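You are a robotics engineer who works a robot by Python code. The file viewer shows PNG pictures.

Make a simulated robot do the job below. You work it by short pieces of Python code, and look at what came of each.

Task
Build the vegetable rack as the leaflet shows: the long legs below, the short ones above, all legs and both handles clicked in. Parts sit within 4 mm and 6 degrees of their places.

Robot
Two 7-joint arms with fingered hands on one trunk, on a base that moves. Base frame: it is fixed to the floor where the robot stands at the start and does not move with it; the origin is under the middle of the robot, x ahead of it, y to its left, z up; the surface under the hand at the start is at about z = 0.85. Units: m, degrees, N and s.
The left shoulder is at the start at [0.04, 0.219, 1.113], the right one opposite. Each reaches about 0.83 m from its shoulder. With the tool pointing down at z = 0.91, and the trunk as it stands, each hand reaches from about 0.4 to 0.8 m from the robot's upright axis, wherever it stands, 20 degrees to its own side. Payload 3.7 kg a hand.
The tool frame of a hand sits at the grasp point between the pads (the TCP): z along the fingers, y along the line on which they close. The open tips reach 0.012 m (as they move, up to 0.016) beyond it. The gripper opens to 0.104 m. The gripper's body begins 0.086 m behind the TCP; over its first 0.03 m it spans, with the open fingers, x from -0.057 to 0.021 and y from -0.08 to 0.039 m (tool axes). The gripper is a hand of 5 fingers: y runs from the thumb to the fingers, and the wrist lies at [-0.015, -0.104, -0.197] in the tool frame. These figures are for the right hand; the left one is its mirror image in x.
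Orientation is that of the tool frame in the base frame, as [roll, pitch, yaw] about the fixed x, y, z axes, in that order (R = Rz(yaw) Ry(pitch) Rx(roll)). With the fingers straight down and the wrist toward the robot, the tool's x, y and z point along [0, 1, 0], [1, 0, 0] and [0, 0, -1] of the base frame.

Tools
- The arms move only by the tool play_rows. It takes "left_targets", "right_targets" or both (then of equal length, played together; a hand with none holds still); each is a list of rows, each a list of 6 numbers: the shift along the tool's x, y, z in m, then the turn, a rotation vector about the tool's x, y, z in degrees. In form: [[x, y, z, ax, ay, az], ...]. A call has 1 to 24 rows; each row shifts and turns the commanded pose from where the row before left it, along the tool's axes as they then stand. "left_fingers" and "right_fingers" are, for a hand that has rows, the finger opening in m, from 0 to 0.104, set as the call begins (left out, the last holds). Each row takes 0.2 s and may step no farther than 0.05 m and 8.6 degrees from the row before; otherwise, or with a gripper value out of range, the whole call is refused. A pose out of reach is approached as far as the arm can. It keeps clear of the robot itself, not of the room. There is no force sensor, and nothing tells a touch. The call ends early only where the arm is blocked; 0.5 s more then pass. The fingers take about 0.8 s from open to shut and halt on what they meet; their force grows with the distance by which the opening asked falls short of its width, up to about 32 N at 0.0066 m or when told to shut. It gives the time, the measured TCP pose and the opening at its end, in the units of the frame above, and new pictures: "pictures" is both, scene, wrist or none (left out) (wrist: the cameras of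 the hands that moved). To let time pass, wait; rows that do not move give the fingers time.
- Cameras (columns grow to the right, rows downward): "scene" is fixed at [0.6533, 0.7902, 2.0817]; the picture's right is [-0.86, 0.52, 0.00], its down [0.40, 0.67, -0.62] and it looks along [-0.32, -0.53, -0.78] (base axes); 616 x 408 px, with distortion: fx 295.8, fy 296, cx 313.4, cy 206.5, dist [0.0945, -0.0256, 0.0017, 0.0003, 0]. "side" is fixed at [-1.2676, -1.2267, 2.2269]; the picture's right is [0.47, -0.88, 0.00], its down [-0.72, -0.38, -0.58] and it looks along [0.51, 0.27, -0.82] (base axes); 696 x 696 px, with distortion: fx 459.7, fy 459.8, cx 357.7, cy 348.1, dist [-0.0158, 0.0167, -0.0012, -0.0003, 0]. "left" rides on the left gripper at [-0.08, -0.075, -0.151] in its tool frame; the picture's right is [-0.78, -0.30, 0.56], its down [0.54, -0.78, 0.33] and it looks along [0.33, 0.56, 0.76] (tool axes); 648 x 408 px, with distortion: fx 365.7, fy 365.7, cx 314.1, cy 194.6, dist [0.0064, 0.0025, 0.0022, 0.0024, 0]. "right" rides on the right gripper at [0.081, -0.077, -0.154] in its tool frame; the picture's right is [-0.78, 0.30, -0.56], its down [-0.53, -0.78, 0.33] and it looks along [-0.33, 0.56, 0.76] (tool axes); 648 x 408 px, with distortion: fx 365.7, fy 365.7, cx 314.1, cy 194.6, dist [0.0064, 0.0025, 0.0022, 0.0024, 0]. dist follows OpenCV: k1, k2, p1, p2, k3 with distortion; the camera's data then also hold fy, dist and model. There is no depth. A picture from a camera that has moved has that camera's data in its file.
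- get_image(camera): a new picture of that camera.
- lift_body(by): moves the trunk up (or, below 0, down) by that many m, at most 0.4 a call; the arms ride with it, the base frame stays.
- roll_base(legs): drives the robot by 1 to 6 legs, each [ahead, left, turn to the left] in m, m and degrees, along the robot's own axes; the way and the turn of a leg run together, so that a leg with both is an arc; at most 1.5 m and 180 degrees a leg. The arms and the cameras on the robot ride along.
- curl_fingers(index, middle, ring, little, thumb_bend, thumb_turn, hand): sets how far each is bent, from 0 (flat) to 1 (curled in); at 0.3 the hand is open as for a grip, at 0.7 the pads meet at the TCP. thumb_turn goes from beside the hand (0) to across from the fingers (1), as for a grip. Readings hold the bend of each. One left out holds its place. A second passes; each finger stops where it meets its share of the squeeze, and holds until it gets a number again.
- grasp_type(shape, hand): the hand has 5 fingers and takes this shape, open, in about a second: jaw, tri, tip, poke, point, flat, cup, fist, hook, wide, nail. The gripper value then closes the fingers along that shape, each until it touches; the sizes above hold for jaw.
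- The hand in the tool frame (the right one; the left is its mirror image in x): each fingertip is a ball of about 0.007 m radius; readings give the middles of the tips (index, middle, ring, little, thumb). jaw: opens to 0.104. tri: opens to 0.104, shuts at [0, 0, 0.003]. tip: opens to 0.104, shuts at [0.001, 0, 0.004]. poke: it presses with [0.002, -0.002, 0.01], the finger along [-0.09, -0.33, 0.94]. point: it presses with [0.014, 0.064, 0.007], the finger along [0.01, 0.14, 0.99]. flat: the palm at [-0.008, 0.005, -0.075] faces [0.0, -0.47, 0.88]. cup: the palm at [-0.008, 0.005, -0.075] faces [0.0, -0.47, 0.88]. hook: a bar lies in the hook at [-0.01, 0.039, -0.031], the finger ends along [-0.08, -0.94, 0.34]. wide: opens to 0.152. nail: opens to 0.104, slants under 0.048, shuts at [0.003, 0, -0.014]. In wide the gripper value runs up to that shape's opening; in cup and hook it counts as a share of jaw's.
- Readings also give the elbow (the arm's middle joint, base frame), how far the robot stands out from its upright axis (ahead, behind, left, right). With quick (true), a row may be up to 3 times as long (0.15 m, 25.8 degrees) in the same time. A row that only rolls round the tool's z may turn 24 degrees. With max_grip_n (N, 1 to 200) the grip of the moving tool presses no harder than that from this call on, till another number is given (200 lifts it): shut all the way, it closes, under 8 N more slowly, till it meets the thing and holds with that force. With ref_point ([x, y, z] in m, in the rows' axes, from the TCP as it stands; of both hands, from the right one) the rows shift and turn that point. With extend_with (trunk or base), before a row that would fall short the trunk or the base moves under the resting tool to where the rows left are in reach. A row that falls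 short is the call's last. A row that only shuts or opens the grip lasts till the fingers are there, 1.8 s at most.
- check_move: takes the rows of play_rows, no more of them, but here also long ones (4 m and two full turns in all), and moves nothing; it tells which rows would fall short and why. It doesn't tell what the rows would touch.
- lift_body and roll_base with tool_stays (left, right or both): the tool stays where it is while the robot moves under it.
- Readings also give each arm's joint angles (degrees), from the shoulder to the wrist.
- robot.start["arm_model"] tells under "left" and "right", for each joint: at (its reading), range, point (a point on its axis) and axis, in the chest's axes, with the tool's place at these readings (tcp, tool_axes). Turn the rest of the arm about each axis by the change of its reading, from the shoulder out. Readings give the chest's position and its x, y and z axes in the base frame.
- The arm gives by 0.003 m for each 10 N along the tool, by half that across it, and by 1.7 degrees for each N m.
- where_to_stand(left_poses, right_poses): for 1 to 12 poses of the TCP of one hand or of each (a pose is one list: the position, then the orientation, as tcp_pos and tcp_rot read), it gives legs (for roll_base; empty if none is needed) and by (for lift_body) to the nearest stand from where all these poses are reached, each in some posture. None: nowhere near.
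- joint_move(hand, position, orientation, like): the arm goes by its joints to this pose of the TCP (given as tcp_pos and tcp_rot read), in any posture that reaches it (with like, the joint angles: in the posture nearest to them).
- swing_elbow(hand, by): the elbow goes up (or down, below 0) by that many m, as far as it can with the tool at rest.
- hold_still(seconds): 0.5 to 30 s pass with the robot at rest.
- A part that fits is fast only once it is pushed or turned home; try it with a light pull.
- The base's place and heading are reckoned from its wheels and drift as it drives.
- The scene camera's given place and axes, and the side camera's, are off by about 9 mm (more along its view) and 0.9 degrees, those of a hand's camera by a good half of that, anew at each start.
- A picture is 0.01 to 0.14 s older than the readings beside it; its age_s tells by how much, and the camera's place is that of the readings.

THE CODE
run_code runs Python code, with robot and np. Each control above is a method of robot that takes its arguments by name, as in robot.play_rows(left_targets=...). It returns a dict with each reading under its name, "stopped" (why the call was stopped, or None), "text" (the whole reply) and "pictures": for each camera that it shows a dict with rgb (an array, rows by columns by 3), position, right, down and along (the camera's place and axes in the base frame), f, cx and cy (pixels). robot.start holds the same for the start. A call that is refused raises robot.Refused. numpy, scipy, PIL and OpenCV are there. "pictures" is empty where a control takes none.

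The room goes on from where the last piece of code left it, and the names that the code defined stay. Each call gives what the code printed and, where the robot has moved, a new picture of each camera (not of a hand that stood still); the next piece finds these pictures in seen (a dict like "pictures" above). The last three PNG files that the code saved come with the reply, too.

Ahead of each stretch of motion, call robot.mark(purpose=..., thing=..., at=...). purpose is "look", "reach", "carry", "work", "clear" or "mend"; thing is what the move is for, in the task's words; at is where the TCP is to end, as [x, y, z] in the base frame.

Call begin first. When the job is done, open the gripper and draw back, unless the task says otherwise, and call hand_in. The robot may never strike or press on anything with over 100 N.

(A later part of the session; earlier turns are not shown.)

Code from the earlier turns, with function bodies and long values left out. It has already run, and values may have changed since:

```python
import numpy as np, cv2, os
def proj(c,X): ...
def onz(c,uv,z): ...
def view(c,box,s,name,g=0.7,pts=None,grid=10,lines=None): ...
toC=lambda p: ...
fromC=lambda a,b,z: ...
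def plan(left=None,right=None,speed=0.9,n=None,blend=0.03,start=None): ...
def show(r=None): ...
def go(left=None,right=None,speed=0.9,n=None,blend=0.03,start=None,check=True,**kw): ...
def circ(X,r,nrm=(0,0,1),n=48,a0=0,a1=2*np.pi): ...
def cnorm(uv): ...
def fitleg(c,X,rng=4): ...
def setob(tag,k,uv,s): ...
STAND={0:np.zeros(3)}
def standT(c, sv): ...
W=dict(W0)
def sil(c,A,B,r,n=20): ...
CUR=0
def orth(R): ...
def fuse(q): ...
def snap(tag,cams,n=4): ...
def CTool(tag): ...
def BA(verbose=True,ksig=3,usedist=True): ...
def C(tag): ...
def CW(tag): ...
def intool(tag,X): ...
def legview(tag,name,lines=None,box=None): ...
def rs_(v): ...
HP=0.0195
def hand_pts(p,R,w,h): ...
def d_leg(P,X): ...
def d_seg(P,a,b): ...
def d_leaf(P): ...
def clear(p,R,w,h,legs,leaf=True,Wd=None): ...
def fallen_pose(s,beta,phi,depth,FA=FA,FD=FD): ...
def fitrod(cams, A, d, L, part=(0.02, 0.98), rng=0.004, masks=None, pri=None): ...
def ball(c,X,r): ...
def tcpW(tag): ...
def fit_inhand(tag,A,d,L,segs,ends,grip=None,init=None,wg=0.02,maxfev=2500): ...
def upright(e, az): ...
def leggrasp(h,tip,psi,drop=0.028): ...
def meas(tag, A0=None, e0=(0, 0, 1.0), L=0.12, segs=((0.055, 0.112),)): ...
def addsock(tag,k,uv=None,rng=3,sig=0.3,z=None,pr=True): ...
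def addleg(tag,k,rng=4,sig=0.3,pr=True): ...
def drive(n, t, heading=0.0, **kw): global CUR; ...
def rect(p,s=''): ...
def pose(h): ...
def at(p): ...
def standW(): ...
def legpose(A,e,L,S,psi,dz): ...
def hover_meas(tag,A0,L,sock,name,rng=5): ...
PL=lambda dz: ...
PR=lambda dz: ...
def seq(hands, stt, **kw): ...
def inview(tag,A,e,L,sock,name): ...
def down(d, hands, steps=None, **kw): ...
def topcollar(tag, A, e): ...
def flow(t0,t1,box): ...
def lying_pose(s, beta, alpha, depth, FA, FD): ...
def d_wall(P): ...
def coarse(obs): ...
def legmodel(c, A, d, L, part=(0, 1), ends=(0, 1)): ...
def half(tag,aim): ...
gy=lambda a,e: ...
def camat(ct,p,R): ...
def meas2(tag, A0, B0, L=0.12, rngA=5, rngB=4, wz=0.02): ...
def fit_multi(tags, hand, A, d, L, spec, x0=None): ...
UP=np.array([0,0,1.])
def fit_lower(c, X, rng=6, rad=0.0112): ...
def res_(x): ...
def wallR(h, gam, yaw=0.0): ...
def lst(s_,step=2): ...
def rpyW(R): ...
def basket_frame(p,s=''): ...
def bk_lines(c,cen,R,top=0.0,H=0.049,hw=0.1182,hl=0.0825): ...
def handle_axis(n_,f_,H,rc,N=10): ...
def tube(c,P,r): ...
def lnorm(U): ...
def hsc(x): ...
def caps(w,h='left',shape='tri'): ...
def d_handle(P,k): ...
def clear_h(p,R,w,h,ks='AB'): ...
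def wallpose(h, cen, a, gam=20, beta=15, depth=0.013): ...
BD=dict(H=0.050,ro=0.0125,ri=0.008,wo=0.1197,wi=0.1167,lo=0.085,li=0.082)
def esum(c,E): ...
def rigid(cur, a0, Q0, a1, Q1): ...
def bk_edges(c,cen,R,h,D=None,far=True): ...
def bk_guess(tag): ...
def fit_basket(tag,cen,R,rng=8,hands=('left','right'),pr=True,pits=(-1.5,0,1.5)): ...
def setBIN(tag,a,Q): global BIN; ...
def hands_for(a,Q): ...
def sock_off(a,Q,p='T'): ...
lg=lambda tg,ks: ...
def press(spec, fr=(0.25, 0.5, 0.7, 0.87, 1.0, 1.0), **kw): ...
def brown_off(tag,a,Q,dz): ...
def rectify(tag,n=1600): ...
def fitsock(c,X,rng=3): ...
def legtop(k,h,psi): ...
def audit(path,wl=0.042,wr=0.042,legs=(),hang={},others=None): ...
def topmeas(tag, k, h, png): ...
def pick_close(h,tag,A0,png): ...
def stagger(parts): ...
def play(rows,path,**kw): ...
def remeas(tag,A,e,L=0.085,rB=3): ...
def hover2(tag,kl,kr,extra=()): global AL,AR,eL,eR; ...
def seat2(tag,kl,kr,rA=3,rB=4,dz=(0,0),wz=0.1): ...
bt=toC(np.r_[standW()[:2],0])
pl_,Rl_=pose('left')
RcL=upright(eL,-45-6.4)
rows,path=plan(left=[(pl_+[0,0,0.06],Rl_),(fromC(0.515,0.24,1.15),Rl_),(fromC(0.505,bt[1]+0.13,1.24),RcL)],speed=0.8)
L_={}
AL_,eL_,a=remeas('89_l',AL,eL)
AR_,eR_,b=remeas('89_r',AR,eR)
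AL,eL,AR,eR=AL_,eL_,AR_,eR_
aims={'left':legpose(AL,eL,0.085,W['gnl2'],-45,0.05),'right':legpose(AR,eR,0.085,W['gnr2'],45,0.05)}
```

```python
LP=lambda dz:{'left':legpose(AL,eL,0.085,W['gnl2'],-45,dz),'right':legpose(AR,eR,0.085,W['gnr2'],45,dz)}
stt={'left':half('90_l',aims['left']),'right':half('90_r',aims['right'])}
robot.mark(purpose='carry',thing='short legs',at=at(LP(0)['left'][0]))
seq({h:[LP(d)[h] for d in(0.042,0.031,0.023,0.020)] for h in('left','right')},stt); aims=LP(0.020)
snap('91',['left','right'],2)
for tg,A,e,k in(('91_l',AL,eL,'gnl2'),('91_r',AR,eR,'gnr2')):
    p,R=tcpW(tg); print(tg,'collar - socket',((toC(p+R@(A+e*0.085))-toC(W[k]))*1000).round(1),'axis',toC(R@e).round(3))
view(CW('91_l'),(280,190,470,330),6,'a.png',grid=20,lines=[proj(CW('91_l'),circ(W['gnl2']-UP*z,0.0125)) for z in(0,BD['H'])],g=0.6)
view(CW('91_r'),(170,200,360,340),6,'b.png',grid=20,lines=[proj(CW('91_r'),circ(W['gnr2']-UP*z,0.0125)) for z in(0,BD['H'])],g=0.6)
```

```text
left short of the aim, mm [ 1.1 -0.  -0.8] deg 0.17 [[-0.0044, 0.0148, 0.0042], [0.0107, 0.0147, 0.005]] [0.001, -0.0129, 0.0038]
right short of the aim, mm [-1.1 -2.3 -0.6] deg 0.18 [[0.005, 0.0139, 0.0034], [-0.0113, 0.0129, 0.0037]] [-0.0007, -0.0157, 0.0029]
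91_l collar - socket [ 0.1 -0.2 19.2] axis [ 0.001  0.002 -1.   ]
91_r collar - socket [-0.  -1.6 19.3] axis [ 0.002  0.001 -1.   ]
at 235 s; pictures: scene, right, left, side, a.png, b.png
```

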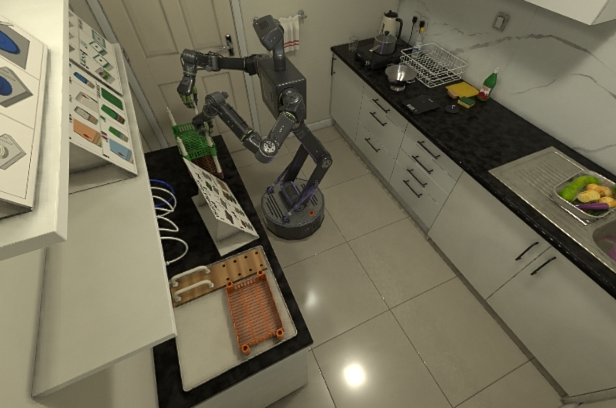

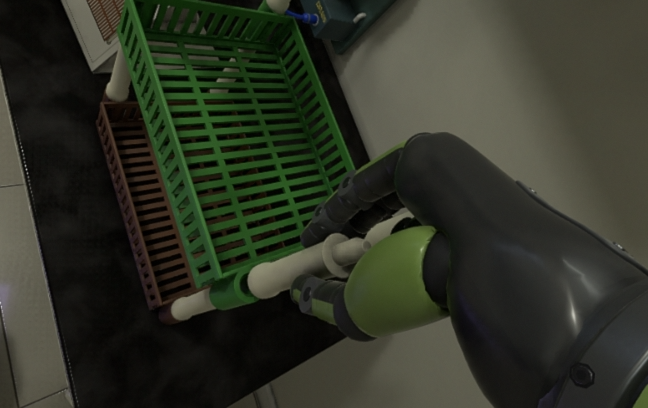

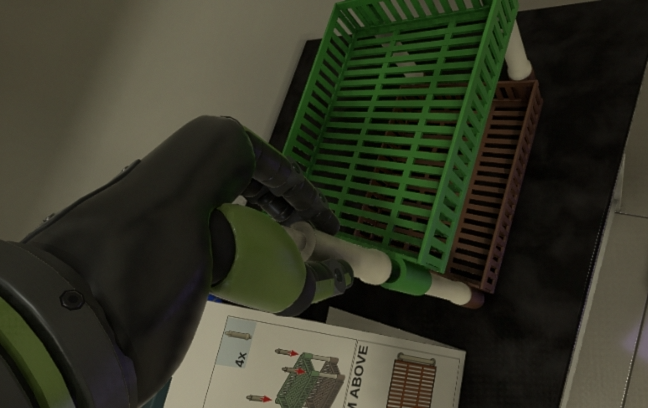

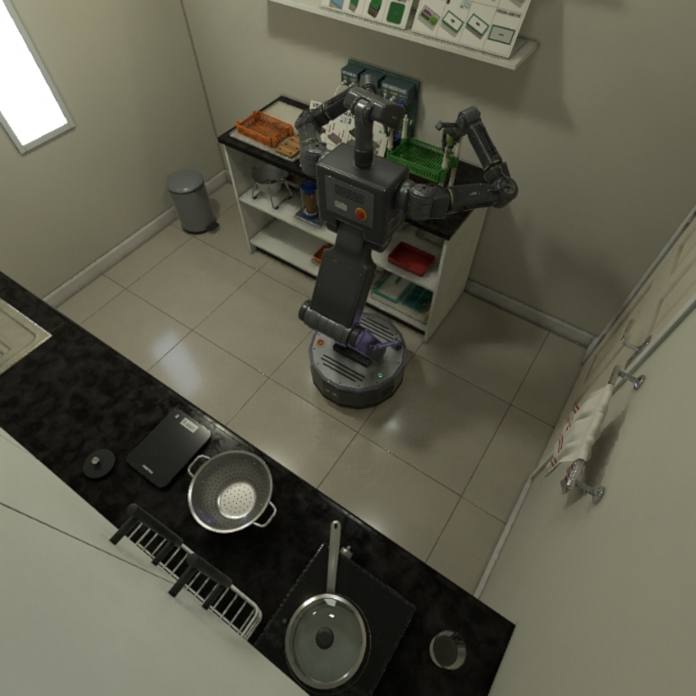

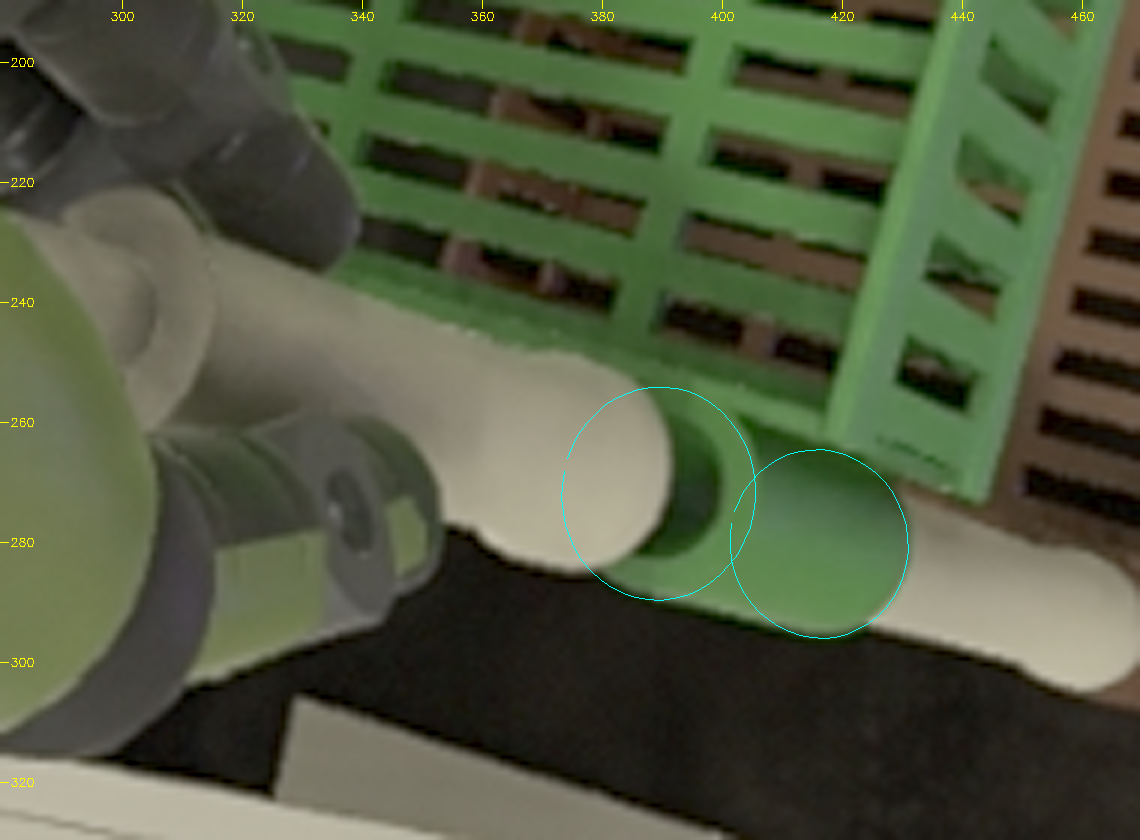

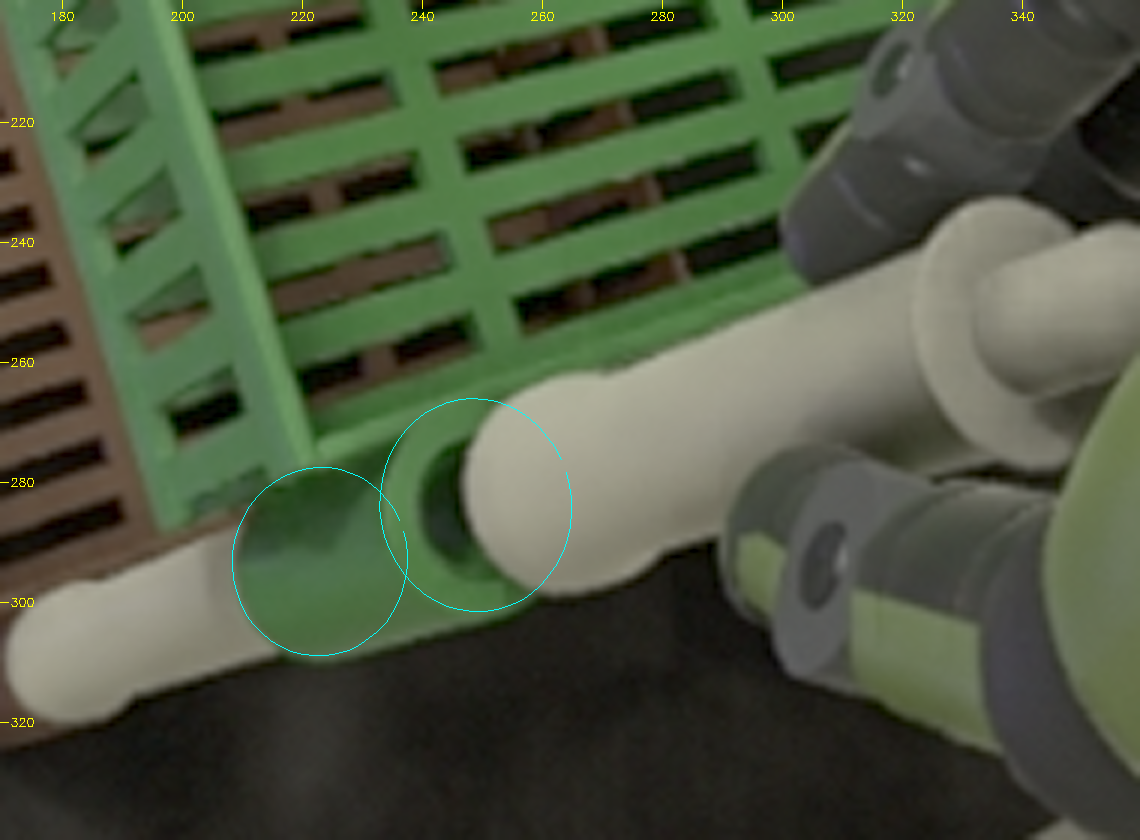

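```python
stt={'left':half('91_l',aims['left']),'right':half('91_r',aims['right'])}
seq({h:[LP(d)[h] for d in(0.016,0.011,0.006,0.003,0.001)] for h in('left','right')},stt); aims=LP(0.001)
o=seat2('92','gnl2','gnr2')
```

```text
left short of the aim, mm [-0.8  1.   1.8] deg 0.17 [[-0.0044, 0.0148, 0.0042], [0.0107, 0.0147, 0.005]] [0.001, -0.0129, 0.0038]
right short of the aim, mm [-0.4 -1.3  0.5] deg 0.22 [[0.0047, 0.0131, 0.0044], [-0.0113, 0.0129, 0.0037]] [-0.0007, -0.0157, 0.0029]
92_l in hand [ 0.0039 -0.0001 -0.0222] [-0.0003  0.0012  0.0627] 11.4 | socket moved [-0.6  0.8] collar - socket [-0.3  0.3  2. ] lean deg [-0.1 -0.1]
92_r in hand [-0.0004 -0.0003 -0.0214] [ 0.0008 -0.0016  0.0636] 13.3 | socket moved [-0.4 -0.6] collar - socket [-0.2  0.1  1.8] lean deg [-0.7 -0.1]
at 236 s; pictures: scene, right, left, side, a.png, b.png
```

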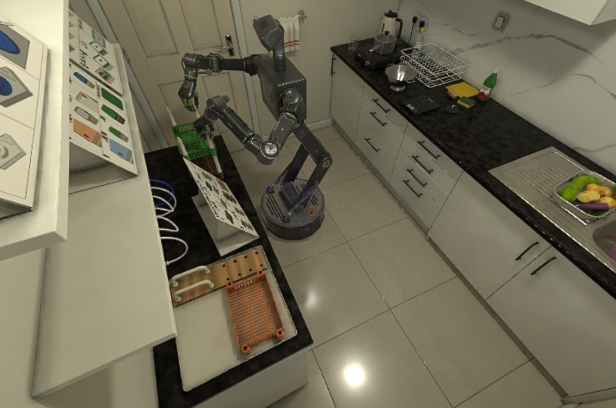

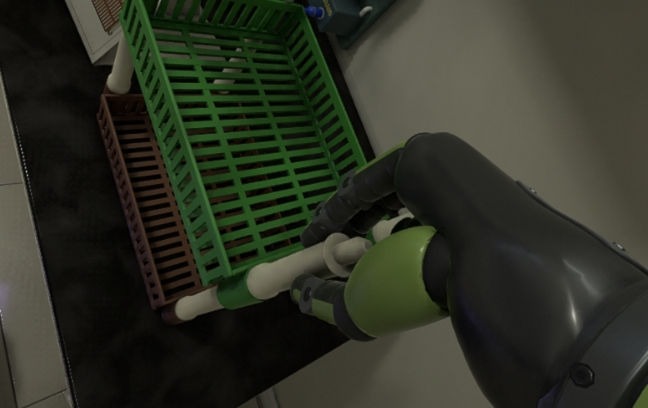

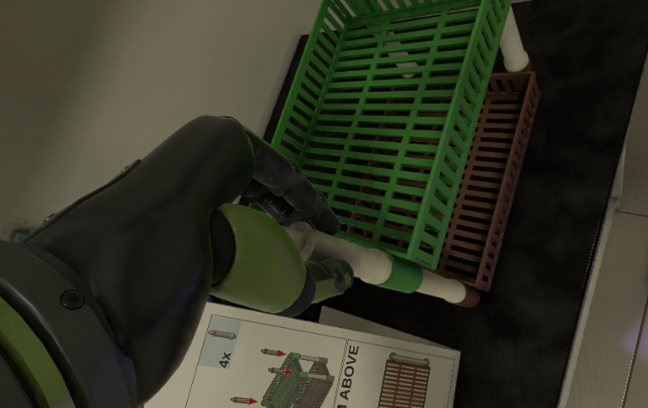

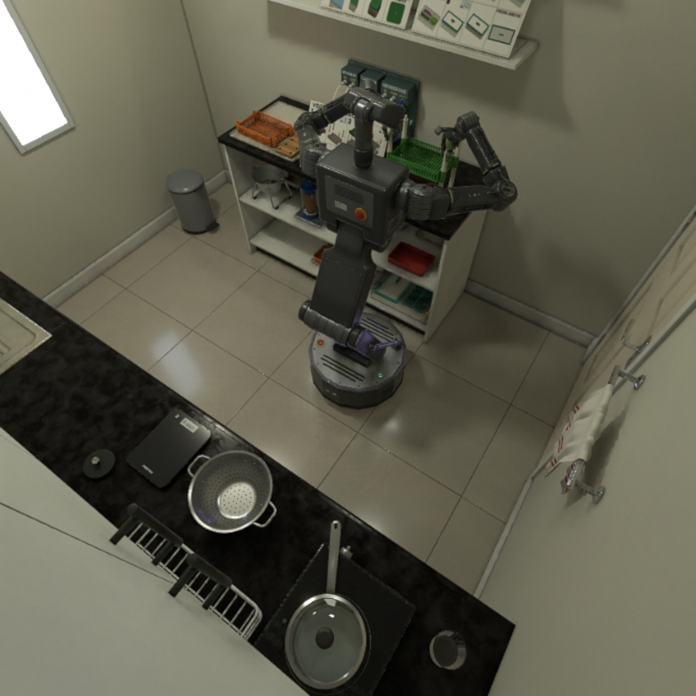

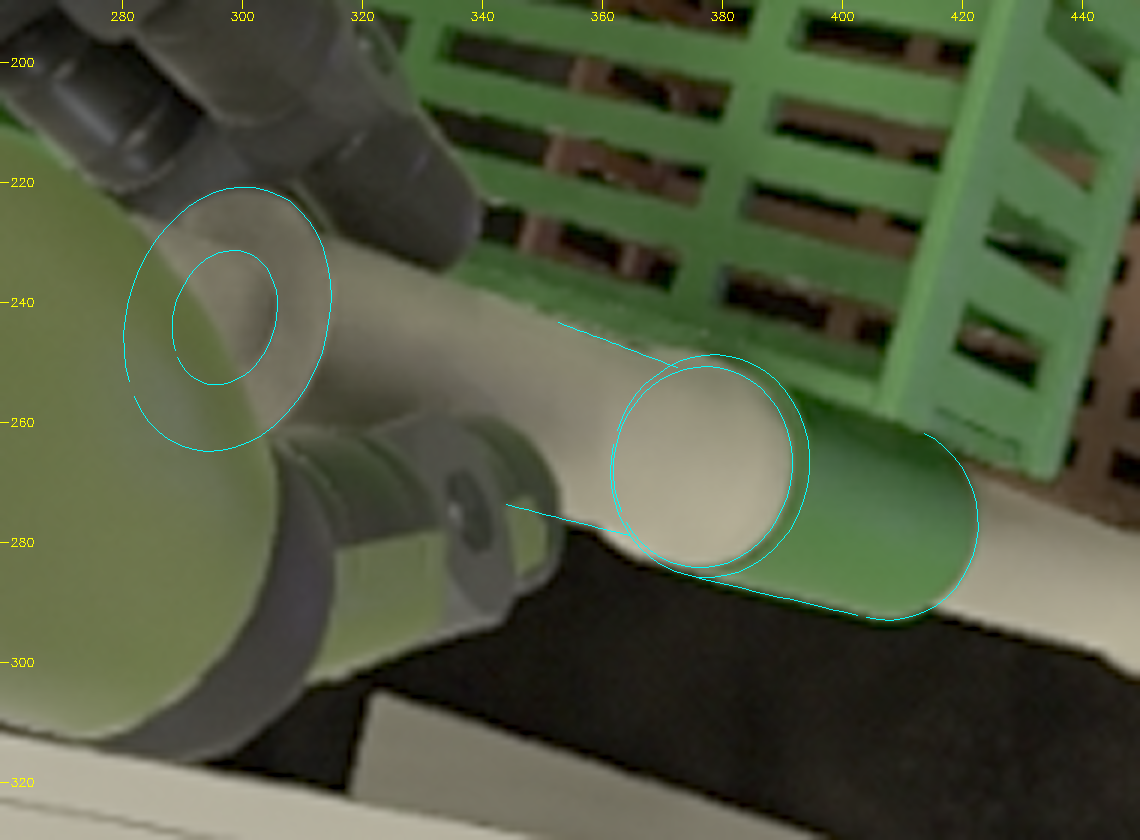

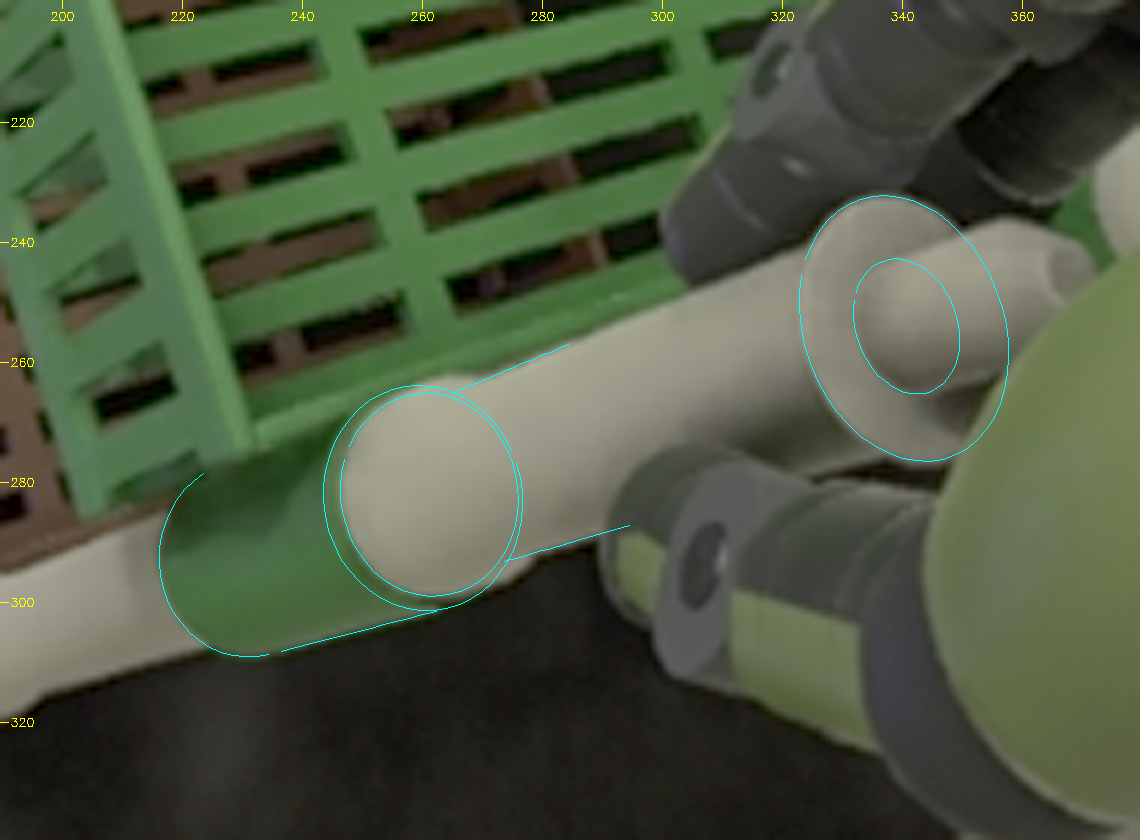

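```python
AL,eL,AR,eR=o
robot.mark(purpose='work',thing='short legs',at=at(pose('left')[0]-UP*0.008))
press({'left':(0.002,22),'right':(0.002,22)})
o=seat2('93','gnl2','gnr2',dz=(0.004,0.004),wz=0.03)
```

```text
left asked [ 0.1  0.1 -8.6] moved [ 2.   0.  -7.1] [[-0.006, 0.0124, 0.003], [0.0108, 0.0116, 0.0046]] [0.002, -0.0168, 0.001]
right asked [ 0.  -0.  -8.6] moved [ 0.8 -0.3 -9.4] [[0.0053, 0.0152, 0.0049], [-0.0113, 0.0129, 0.0037]] [0.0001, -0.0141, 0.0026]
93_l in hand [ 0.0034 -0.0016 -0.0269] [-0.0005 -0.0007  0.058 ] 10.9 | socket moved [0.6 0.7] collar - socket [-0.3 -0.4  0.5] lean deg [0.1 0. ]
93_r in hand [ 0.0021 -0.0018 -0.0266] [-0.0008  0.0015  0.0583] 9.8 | socket moved [ 1.4 -0.8] collar - socket [ 1.2  0.4 -2.7] lean deg [3.5 0.3]
at 238 s; pictures: scene, right, left, side, a.png, b.png
```

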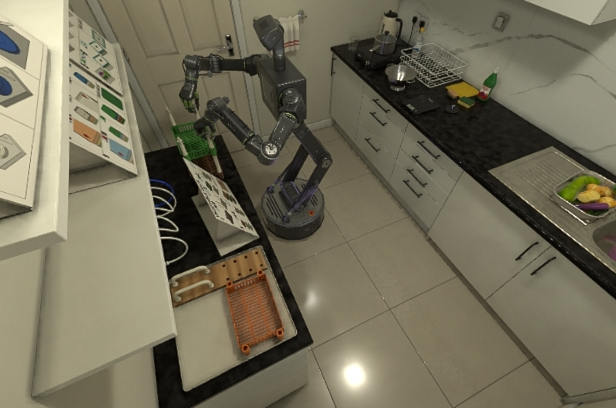

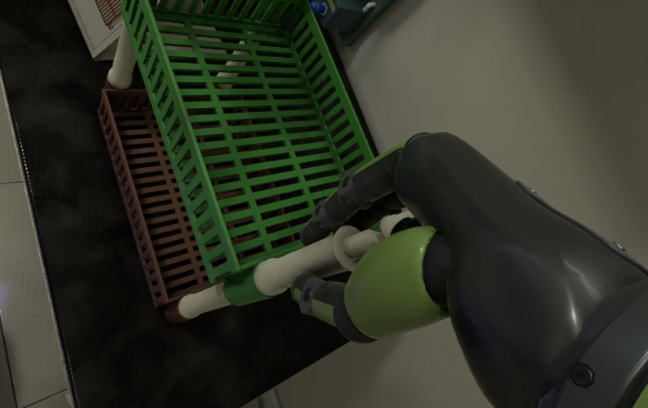

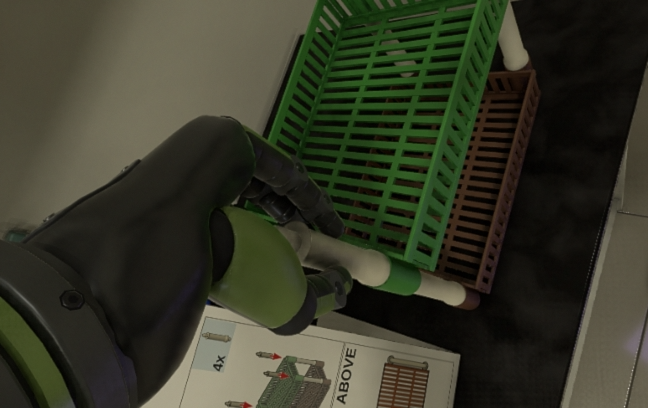

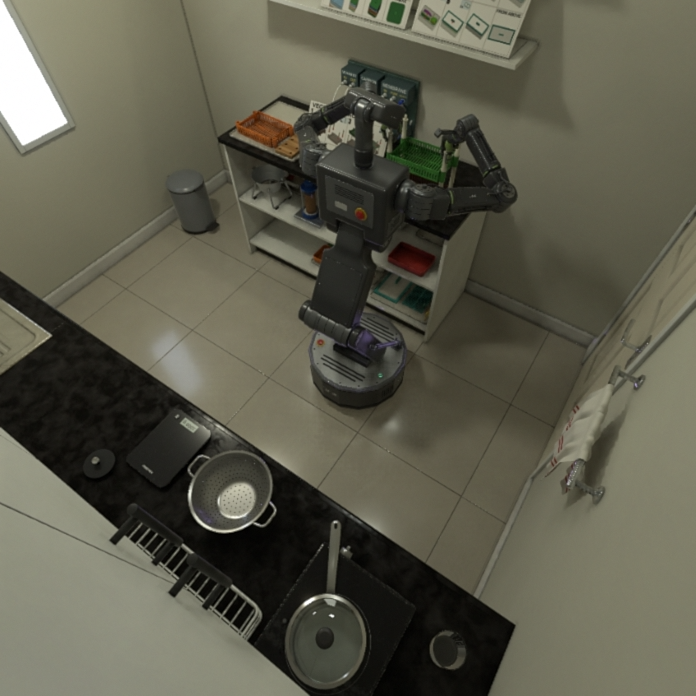

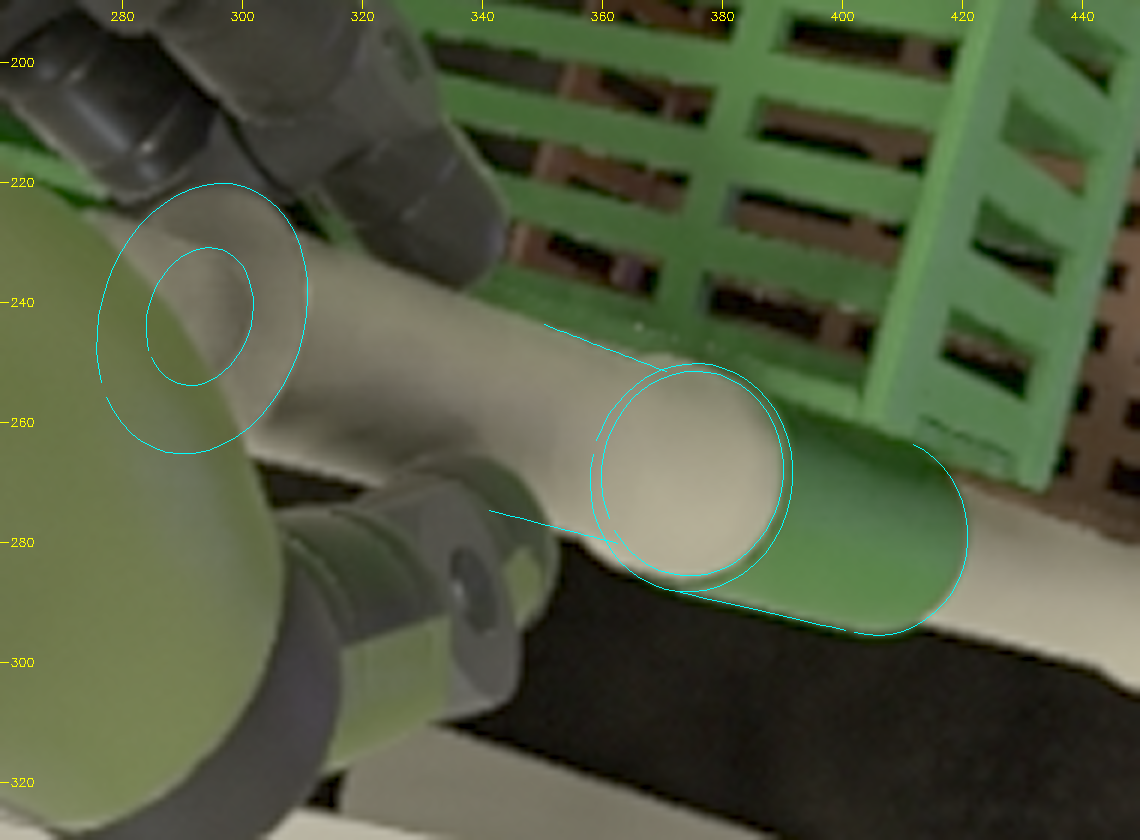

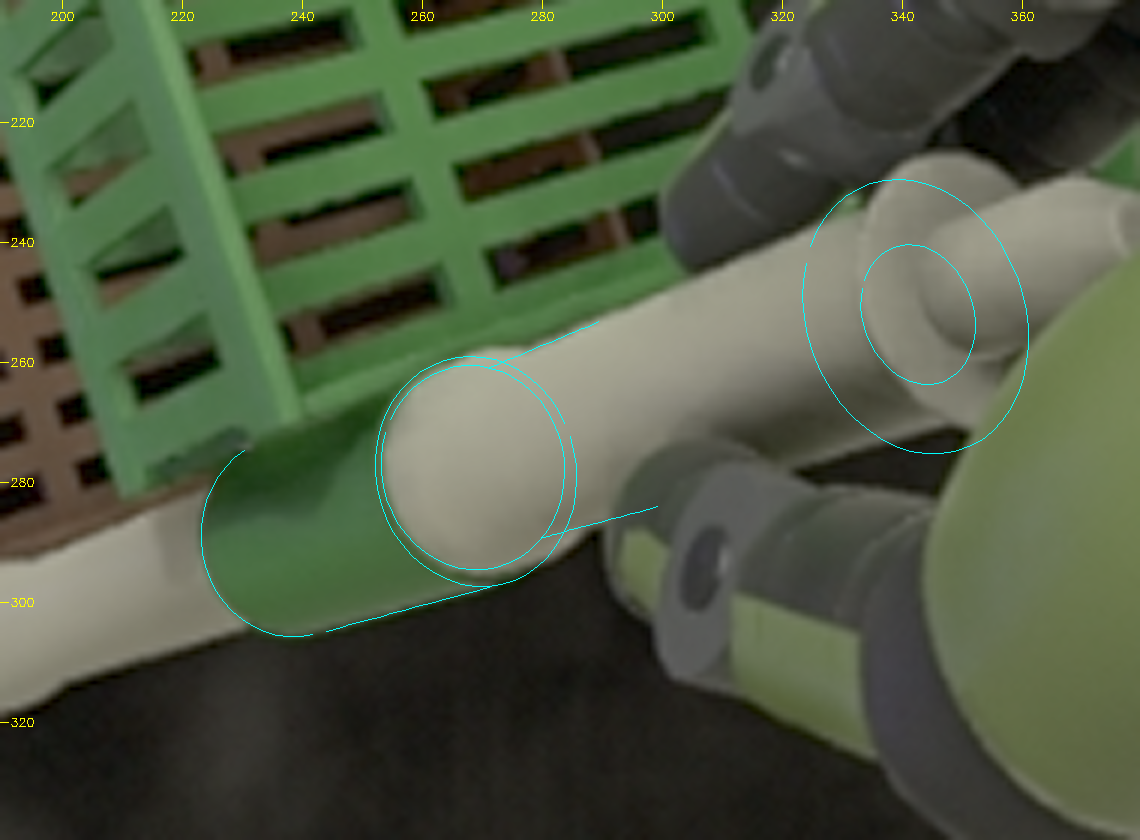

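```python
o=list(o); 
A_,e_,sc_,ln=meas2('93_r',AR+[0,0,-0.0075],AR+eR*0.085+[0,0,-0.0075],L=0.085,rngA=4,rngB=3,wz=0.05); print(A_.round(4),(A_+e_*0.085).round(4),sc_); p,R=tcpW('93_r'); print(((toC(p+R@(A_+e_*0.085))-toC(W['gnr2']))*1000).round(1),np.degrees(toC(R@e_)[:2]).round(1))
AL,eL=o[:2]; AR,eR=A_,e_
robot.mark(purpose='work',thing='short legs',at=at(pose('left')[0]+UP*0.008))
down([-0.003,-0.003,-0.002],['left','right'])
snap('94',['left','right'],3)
def cmp2(t0,t1,box,png,s=5):
    from PIL import Image
    ims=[]
    for t in(t0,t1):
        view(CW(t),box,s,png,grid=20,g=0.6); ims.append(Image.open(png).copy())
    im=Image.new('RGB',(ims[0].width,ims[0].height*2)); im.paste(ims[0],(0,0)); im.paste(ims[1],(0,ims[0].height)); im.save(png)
cmp2('93_l','94_l',(270,210,500,320),'a.png'); cmp2('93_r','94_r',(150,220,380,330),'b.png')
```

```text
[ 0.0002  0.001  -0.0297] [0.0004 0.0002 0.0553] 12.208053687223417
[ 0.9 -0.4  0.3] [ 0.  -0.3]
left moved mm [ 0.  -1.   7.3] z 1.1357 [[-0.0067, 0.0143, 0.0051], [0.0108, 0.0138, 0.0035]] [0.002, -0.0184, 0.0018] 0.0192
right moved mm [-0.   1.2  5.9] z 1.1325 [[0.0053, 0.0152, 0.0049], [-0.0113, 0.0129, 0.0037]] [0.0001, -0.0141, 0.0026] 0.0153
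at 239 s; pictures: scene, right, left, side, a.png, b.png
```

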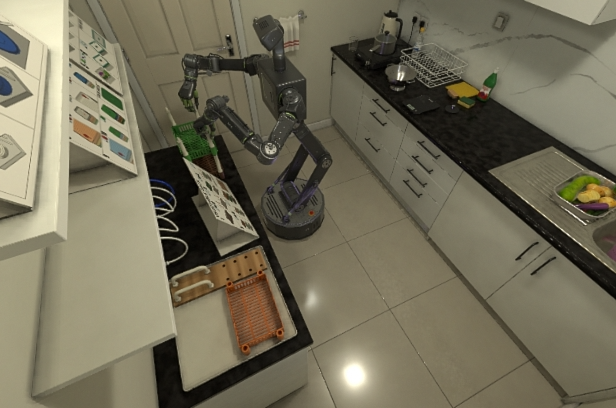

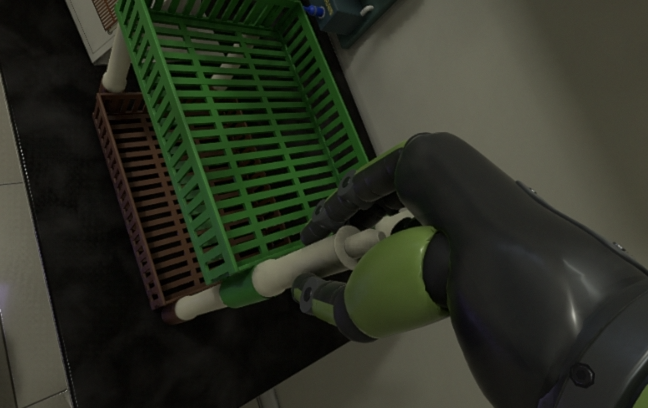

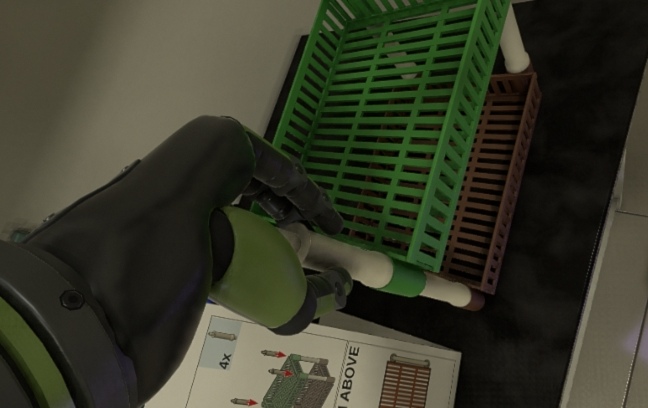

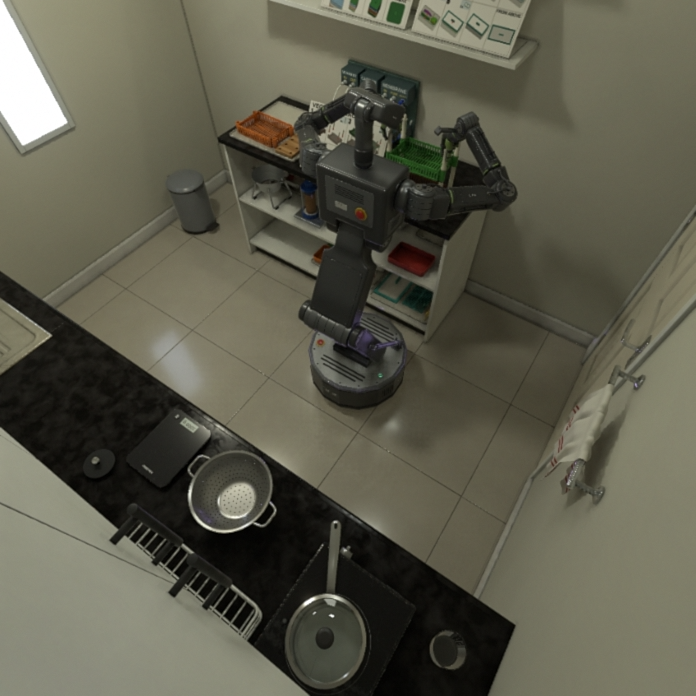

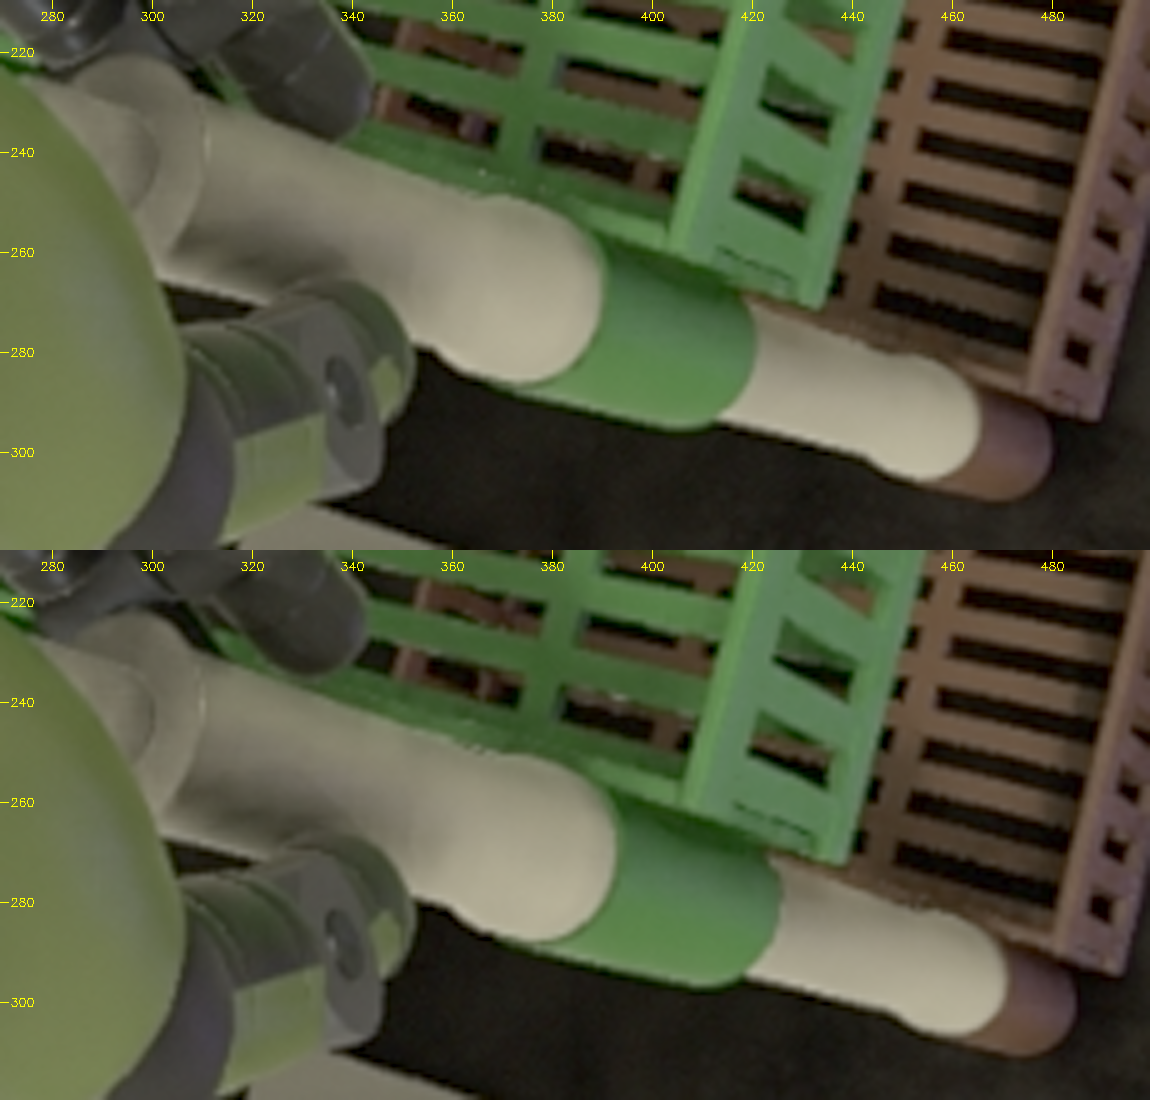

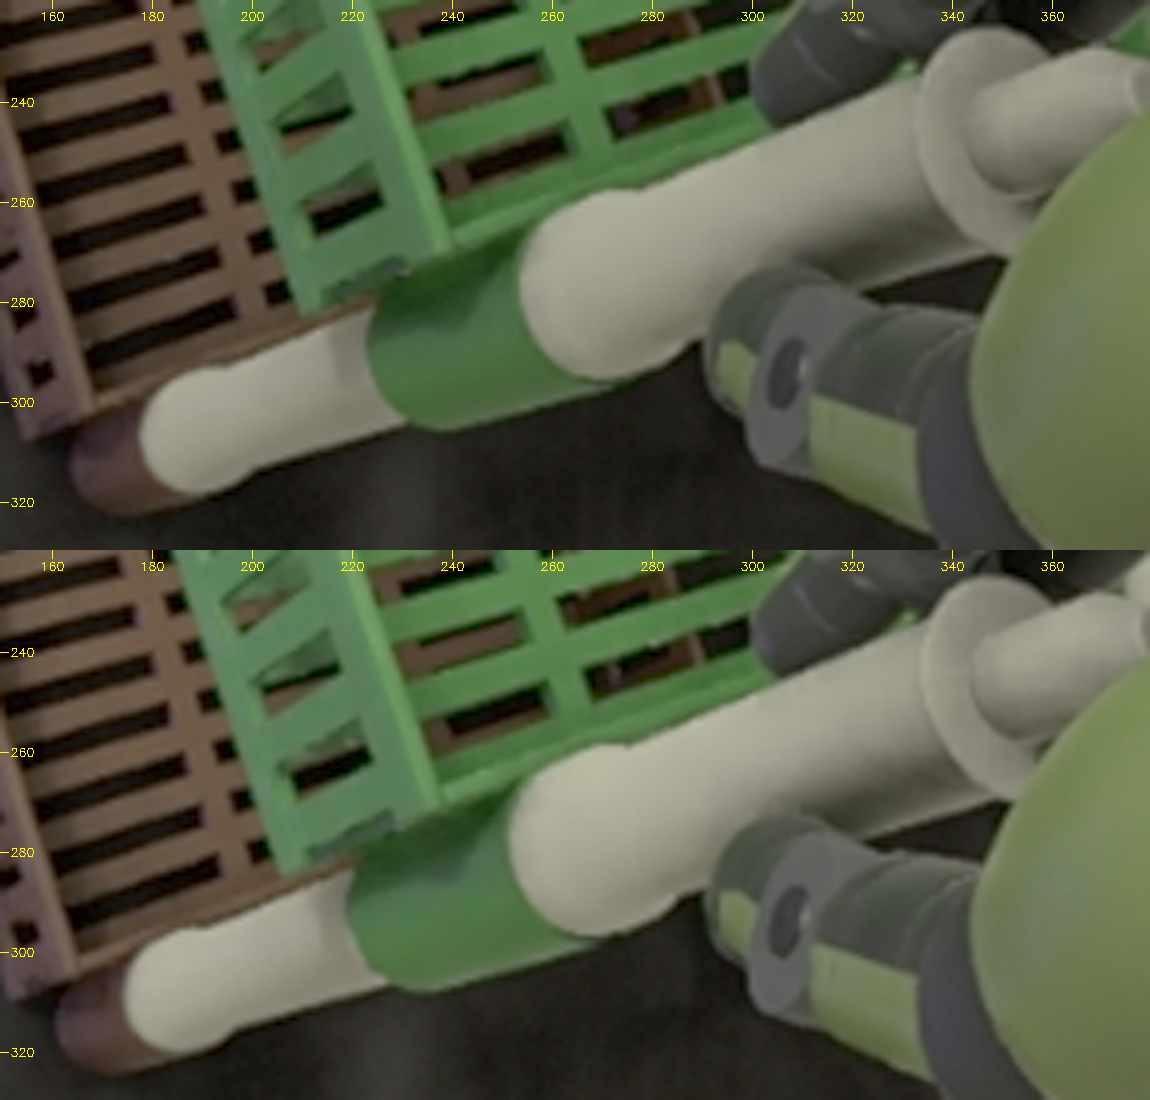

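```python
from PIL import Image
def strip(tags,box,png,s=9,g=0.6):
    ims=[]
    for t in tags:
        view(CW(t),box,s,png,grid=10,g=g); ims.append(Image.open(png).copy())
    im=Image.new('RGB',(ims[0].width,ims[0].height*len(ims)))
    for i,x in enumerate(ims): im.paste(x,(0,i*ims[0].height))
    im.save(png)
strip(['92_l','93_l','94_l'],(345,245,435,300),'a.png',s=8); strip(['92_r','93_r','94_r'],(205,253,295,312),'b.png',s=8)
for tg in('93','94'):
    for h,A,e in(('l',AL,eL),('r',AR,eR)):
        A_,e_,sc_,ln=meas2(tg+'_'+h,A,A+e*0.085,L=0.085,rngA=3,rngB=4,wz=0.05); p,R=tcpW(tg+'_'+h)
        print(tg,h,A_.round(4),(A_+e_*0.085).round(4),round(sc_,1),'collar',toC(p+R@(A_+e_*0.085)).round(4),'lean',np.degrees(toC(R@e_)[:2]).round(1))
    for h,k in(('l','nl'),('r','nr')):
        c=CW(tg+'_'+h); X=W['g'+k+'2']-UP*(1.0703-0.8998); f=fit_lower(c,X,rng=8); print('  long leg foot',k,f['d'].round(1),round(f['score'],1),toC(onz(c,[proj(c,X)[0]+f['d']],0.8998)[0]).round(4))
```

```text
93 l [ 0.0033 -0.0017 -0.0271] [-0.0005 -0.0009  0.0578] 11.0 collar [ 0.5077 -0.4417  1.0708] lean [0.1 0.1]
93 r [ 0.0006  0.0007 -0.0303] [0.0006 0.     0.0547] 12.3 collar [ 0.5104 -0.7047  1.0711] lean [ 0.2 -0.2]
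  long leg foot nl [-2.  -0.1] 9.6 [ 0.5094 -0.4416  0.8998]
  long leg foot nr [1.5 0.2] 9.5 [ 0.5111 -0.705   0.8998]
94 l [ 0.0036 -0.0027 -0.0274] [-0.0022 -0.0027  0.0574] 11.1 collar [ 0.5041 -0.4412  1.0773] lean [-1.5 -0.2]
94 r [ 0.0002  0.0011 -0.0305] [ 0.0016 -0.0014  0.0545] 12.8 collar [ 0.5101 -0.703   1.0781] lean [-1.3 -0.5]
  long leg foot nl [3.1 2.4] 9.2 [ 0.504  -0.4409  0.8998]
  long leg foot nr [ 0.9 -1.1] 9.7 [ 0.511  -0.7035  0.8998]
at 239 s; pictures: a.png, b.png
```

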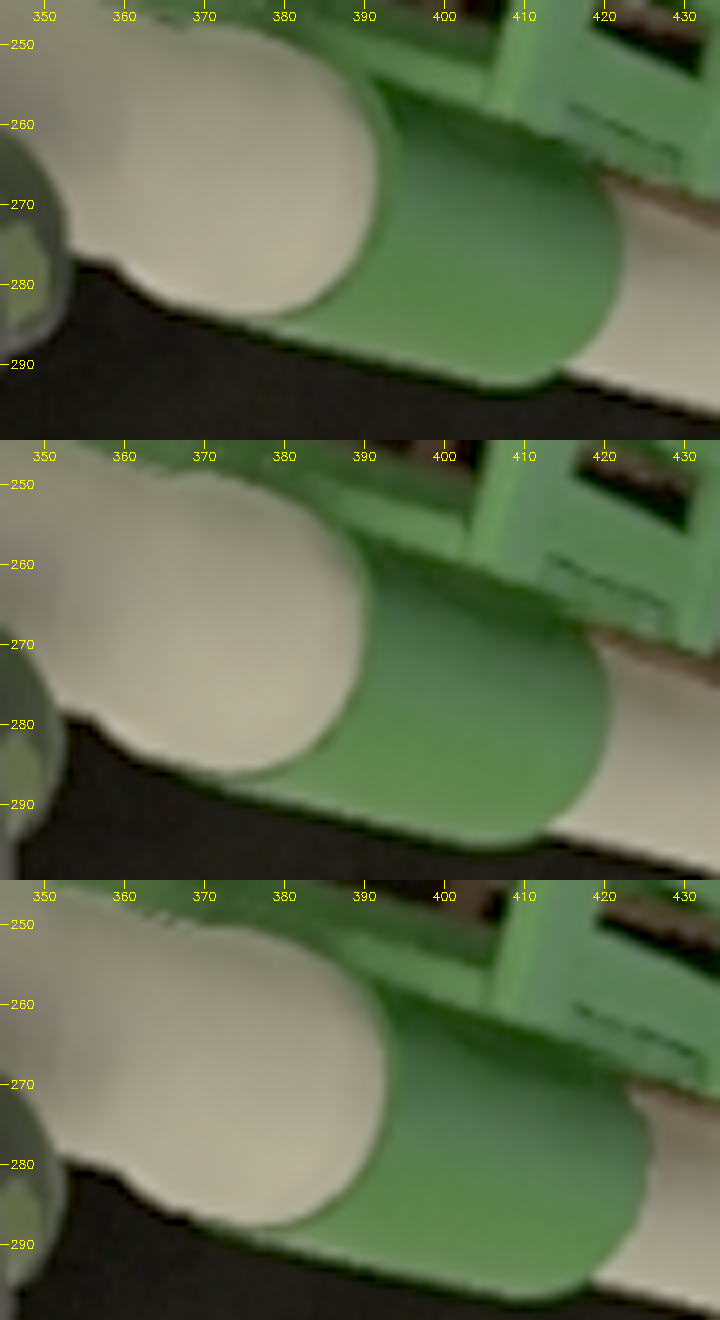

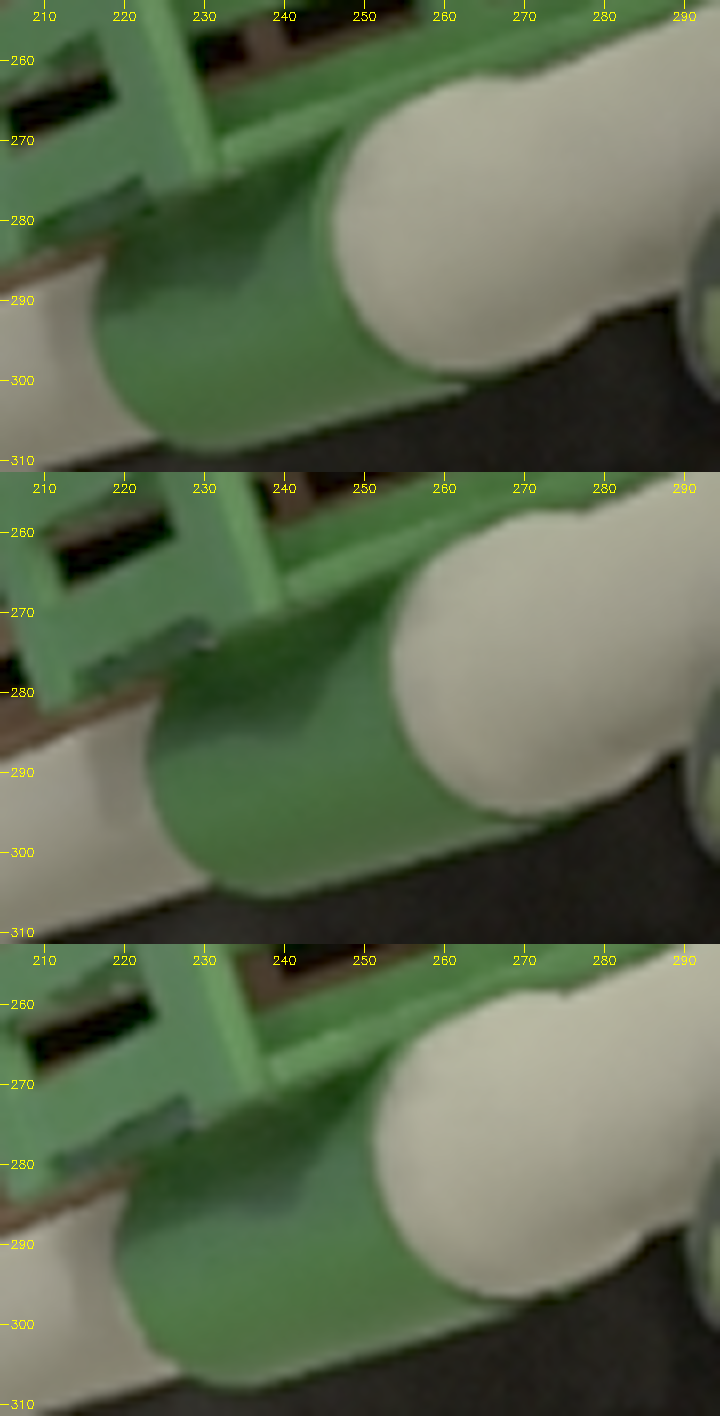

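```python
robot.mark(purpose='work',thing='short legs',at=at(pose('left')[0]-UP*0.009))
down([0.003,0.003,0.002,0.001],['left','right'])
snap('95',['left','right'],3)
for tg in('95',):
    for h,A,e in(('l',AL,eL),('r',AR,eR)):
        A_,e_,sc_,ln=meas2(tg+'_'+h,A,A+e*0.085,L=0.085,rngA=3,rngB=4,wz=0.05); p,R=tcpW(tg+'_'+h)
        print(tg,h,A_.round(4),(A_+e_*0.085).round(4),round(sc_,1),'collar',toC(p+R@(A_+e_*0.085)).round(4),'lean',np.degrees(toC(R@e_)[:2]).round(1))
    for h,k in(('l','nl'),('r','nr')):
        c=CW(tg+'_'+h); X=W['g'+k+'2']-UP*(1.0703-0.8998); f=fit_lower(c,X,rng=8); print('  long leg foot',k,f['d'].round(1),round(f['score'],1),toC(onz(c,[proj(c,X)[0]+f['d']],0.8998)[0]).round(4))
cmp2('93_l','95_l',(270,210,500,320),'a.png'); cmp2('93_r','95_r',(150,220,380,330),'b.png')
```

```text
left moved mm [ 0.8 -0.3 -9.9] z 1.1258 [[-0.0044, 0.0119, 0.0027], [0.0109, 0.0119, 0.0031]] [0.0014, -0.0171, 0.0017] 0.0169
right moved mm [ 1.4 -2.8 -6.4] z 1.1261 [[0.0046, 0.0157, 0.0038], [-0.0113, 0.0129, 0.0037]] [0.0001, -0.0138, 0.0012] 0.0157
95 l [ 0.0019 -0.0016 -0.028 ] [-0.0024 -0.0009  0.0569] 11.2 collar [ 0.506  -0.4426  1.069 ] lean [-0.5  0.2]
95 r [ 0.0001  0.0014 -0.0309] [0.0005 0.0006 0.0541] 12.3 collar [ 0.5124 -0.7051  1.071 ] lean [-0.2 -0.2]
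  long leg foot nl [2.9 1.6] 9.3 [ 0.5044 -0.4416  0.8998]
  long leg foot nr [ 2.4 -0.2] 9.6 [ 0.5121 -0.7049  0.8998]
at 241 s; pictures: scene, right, left, side, a.png, b.png
```

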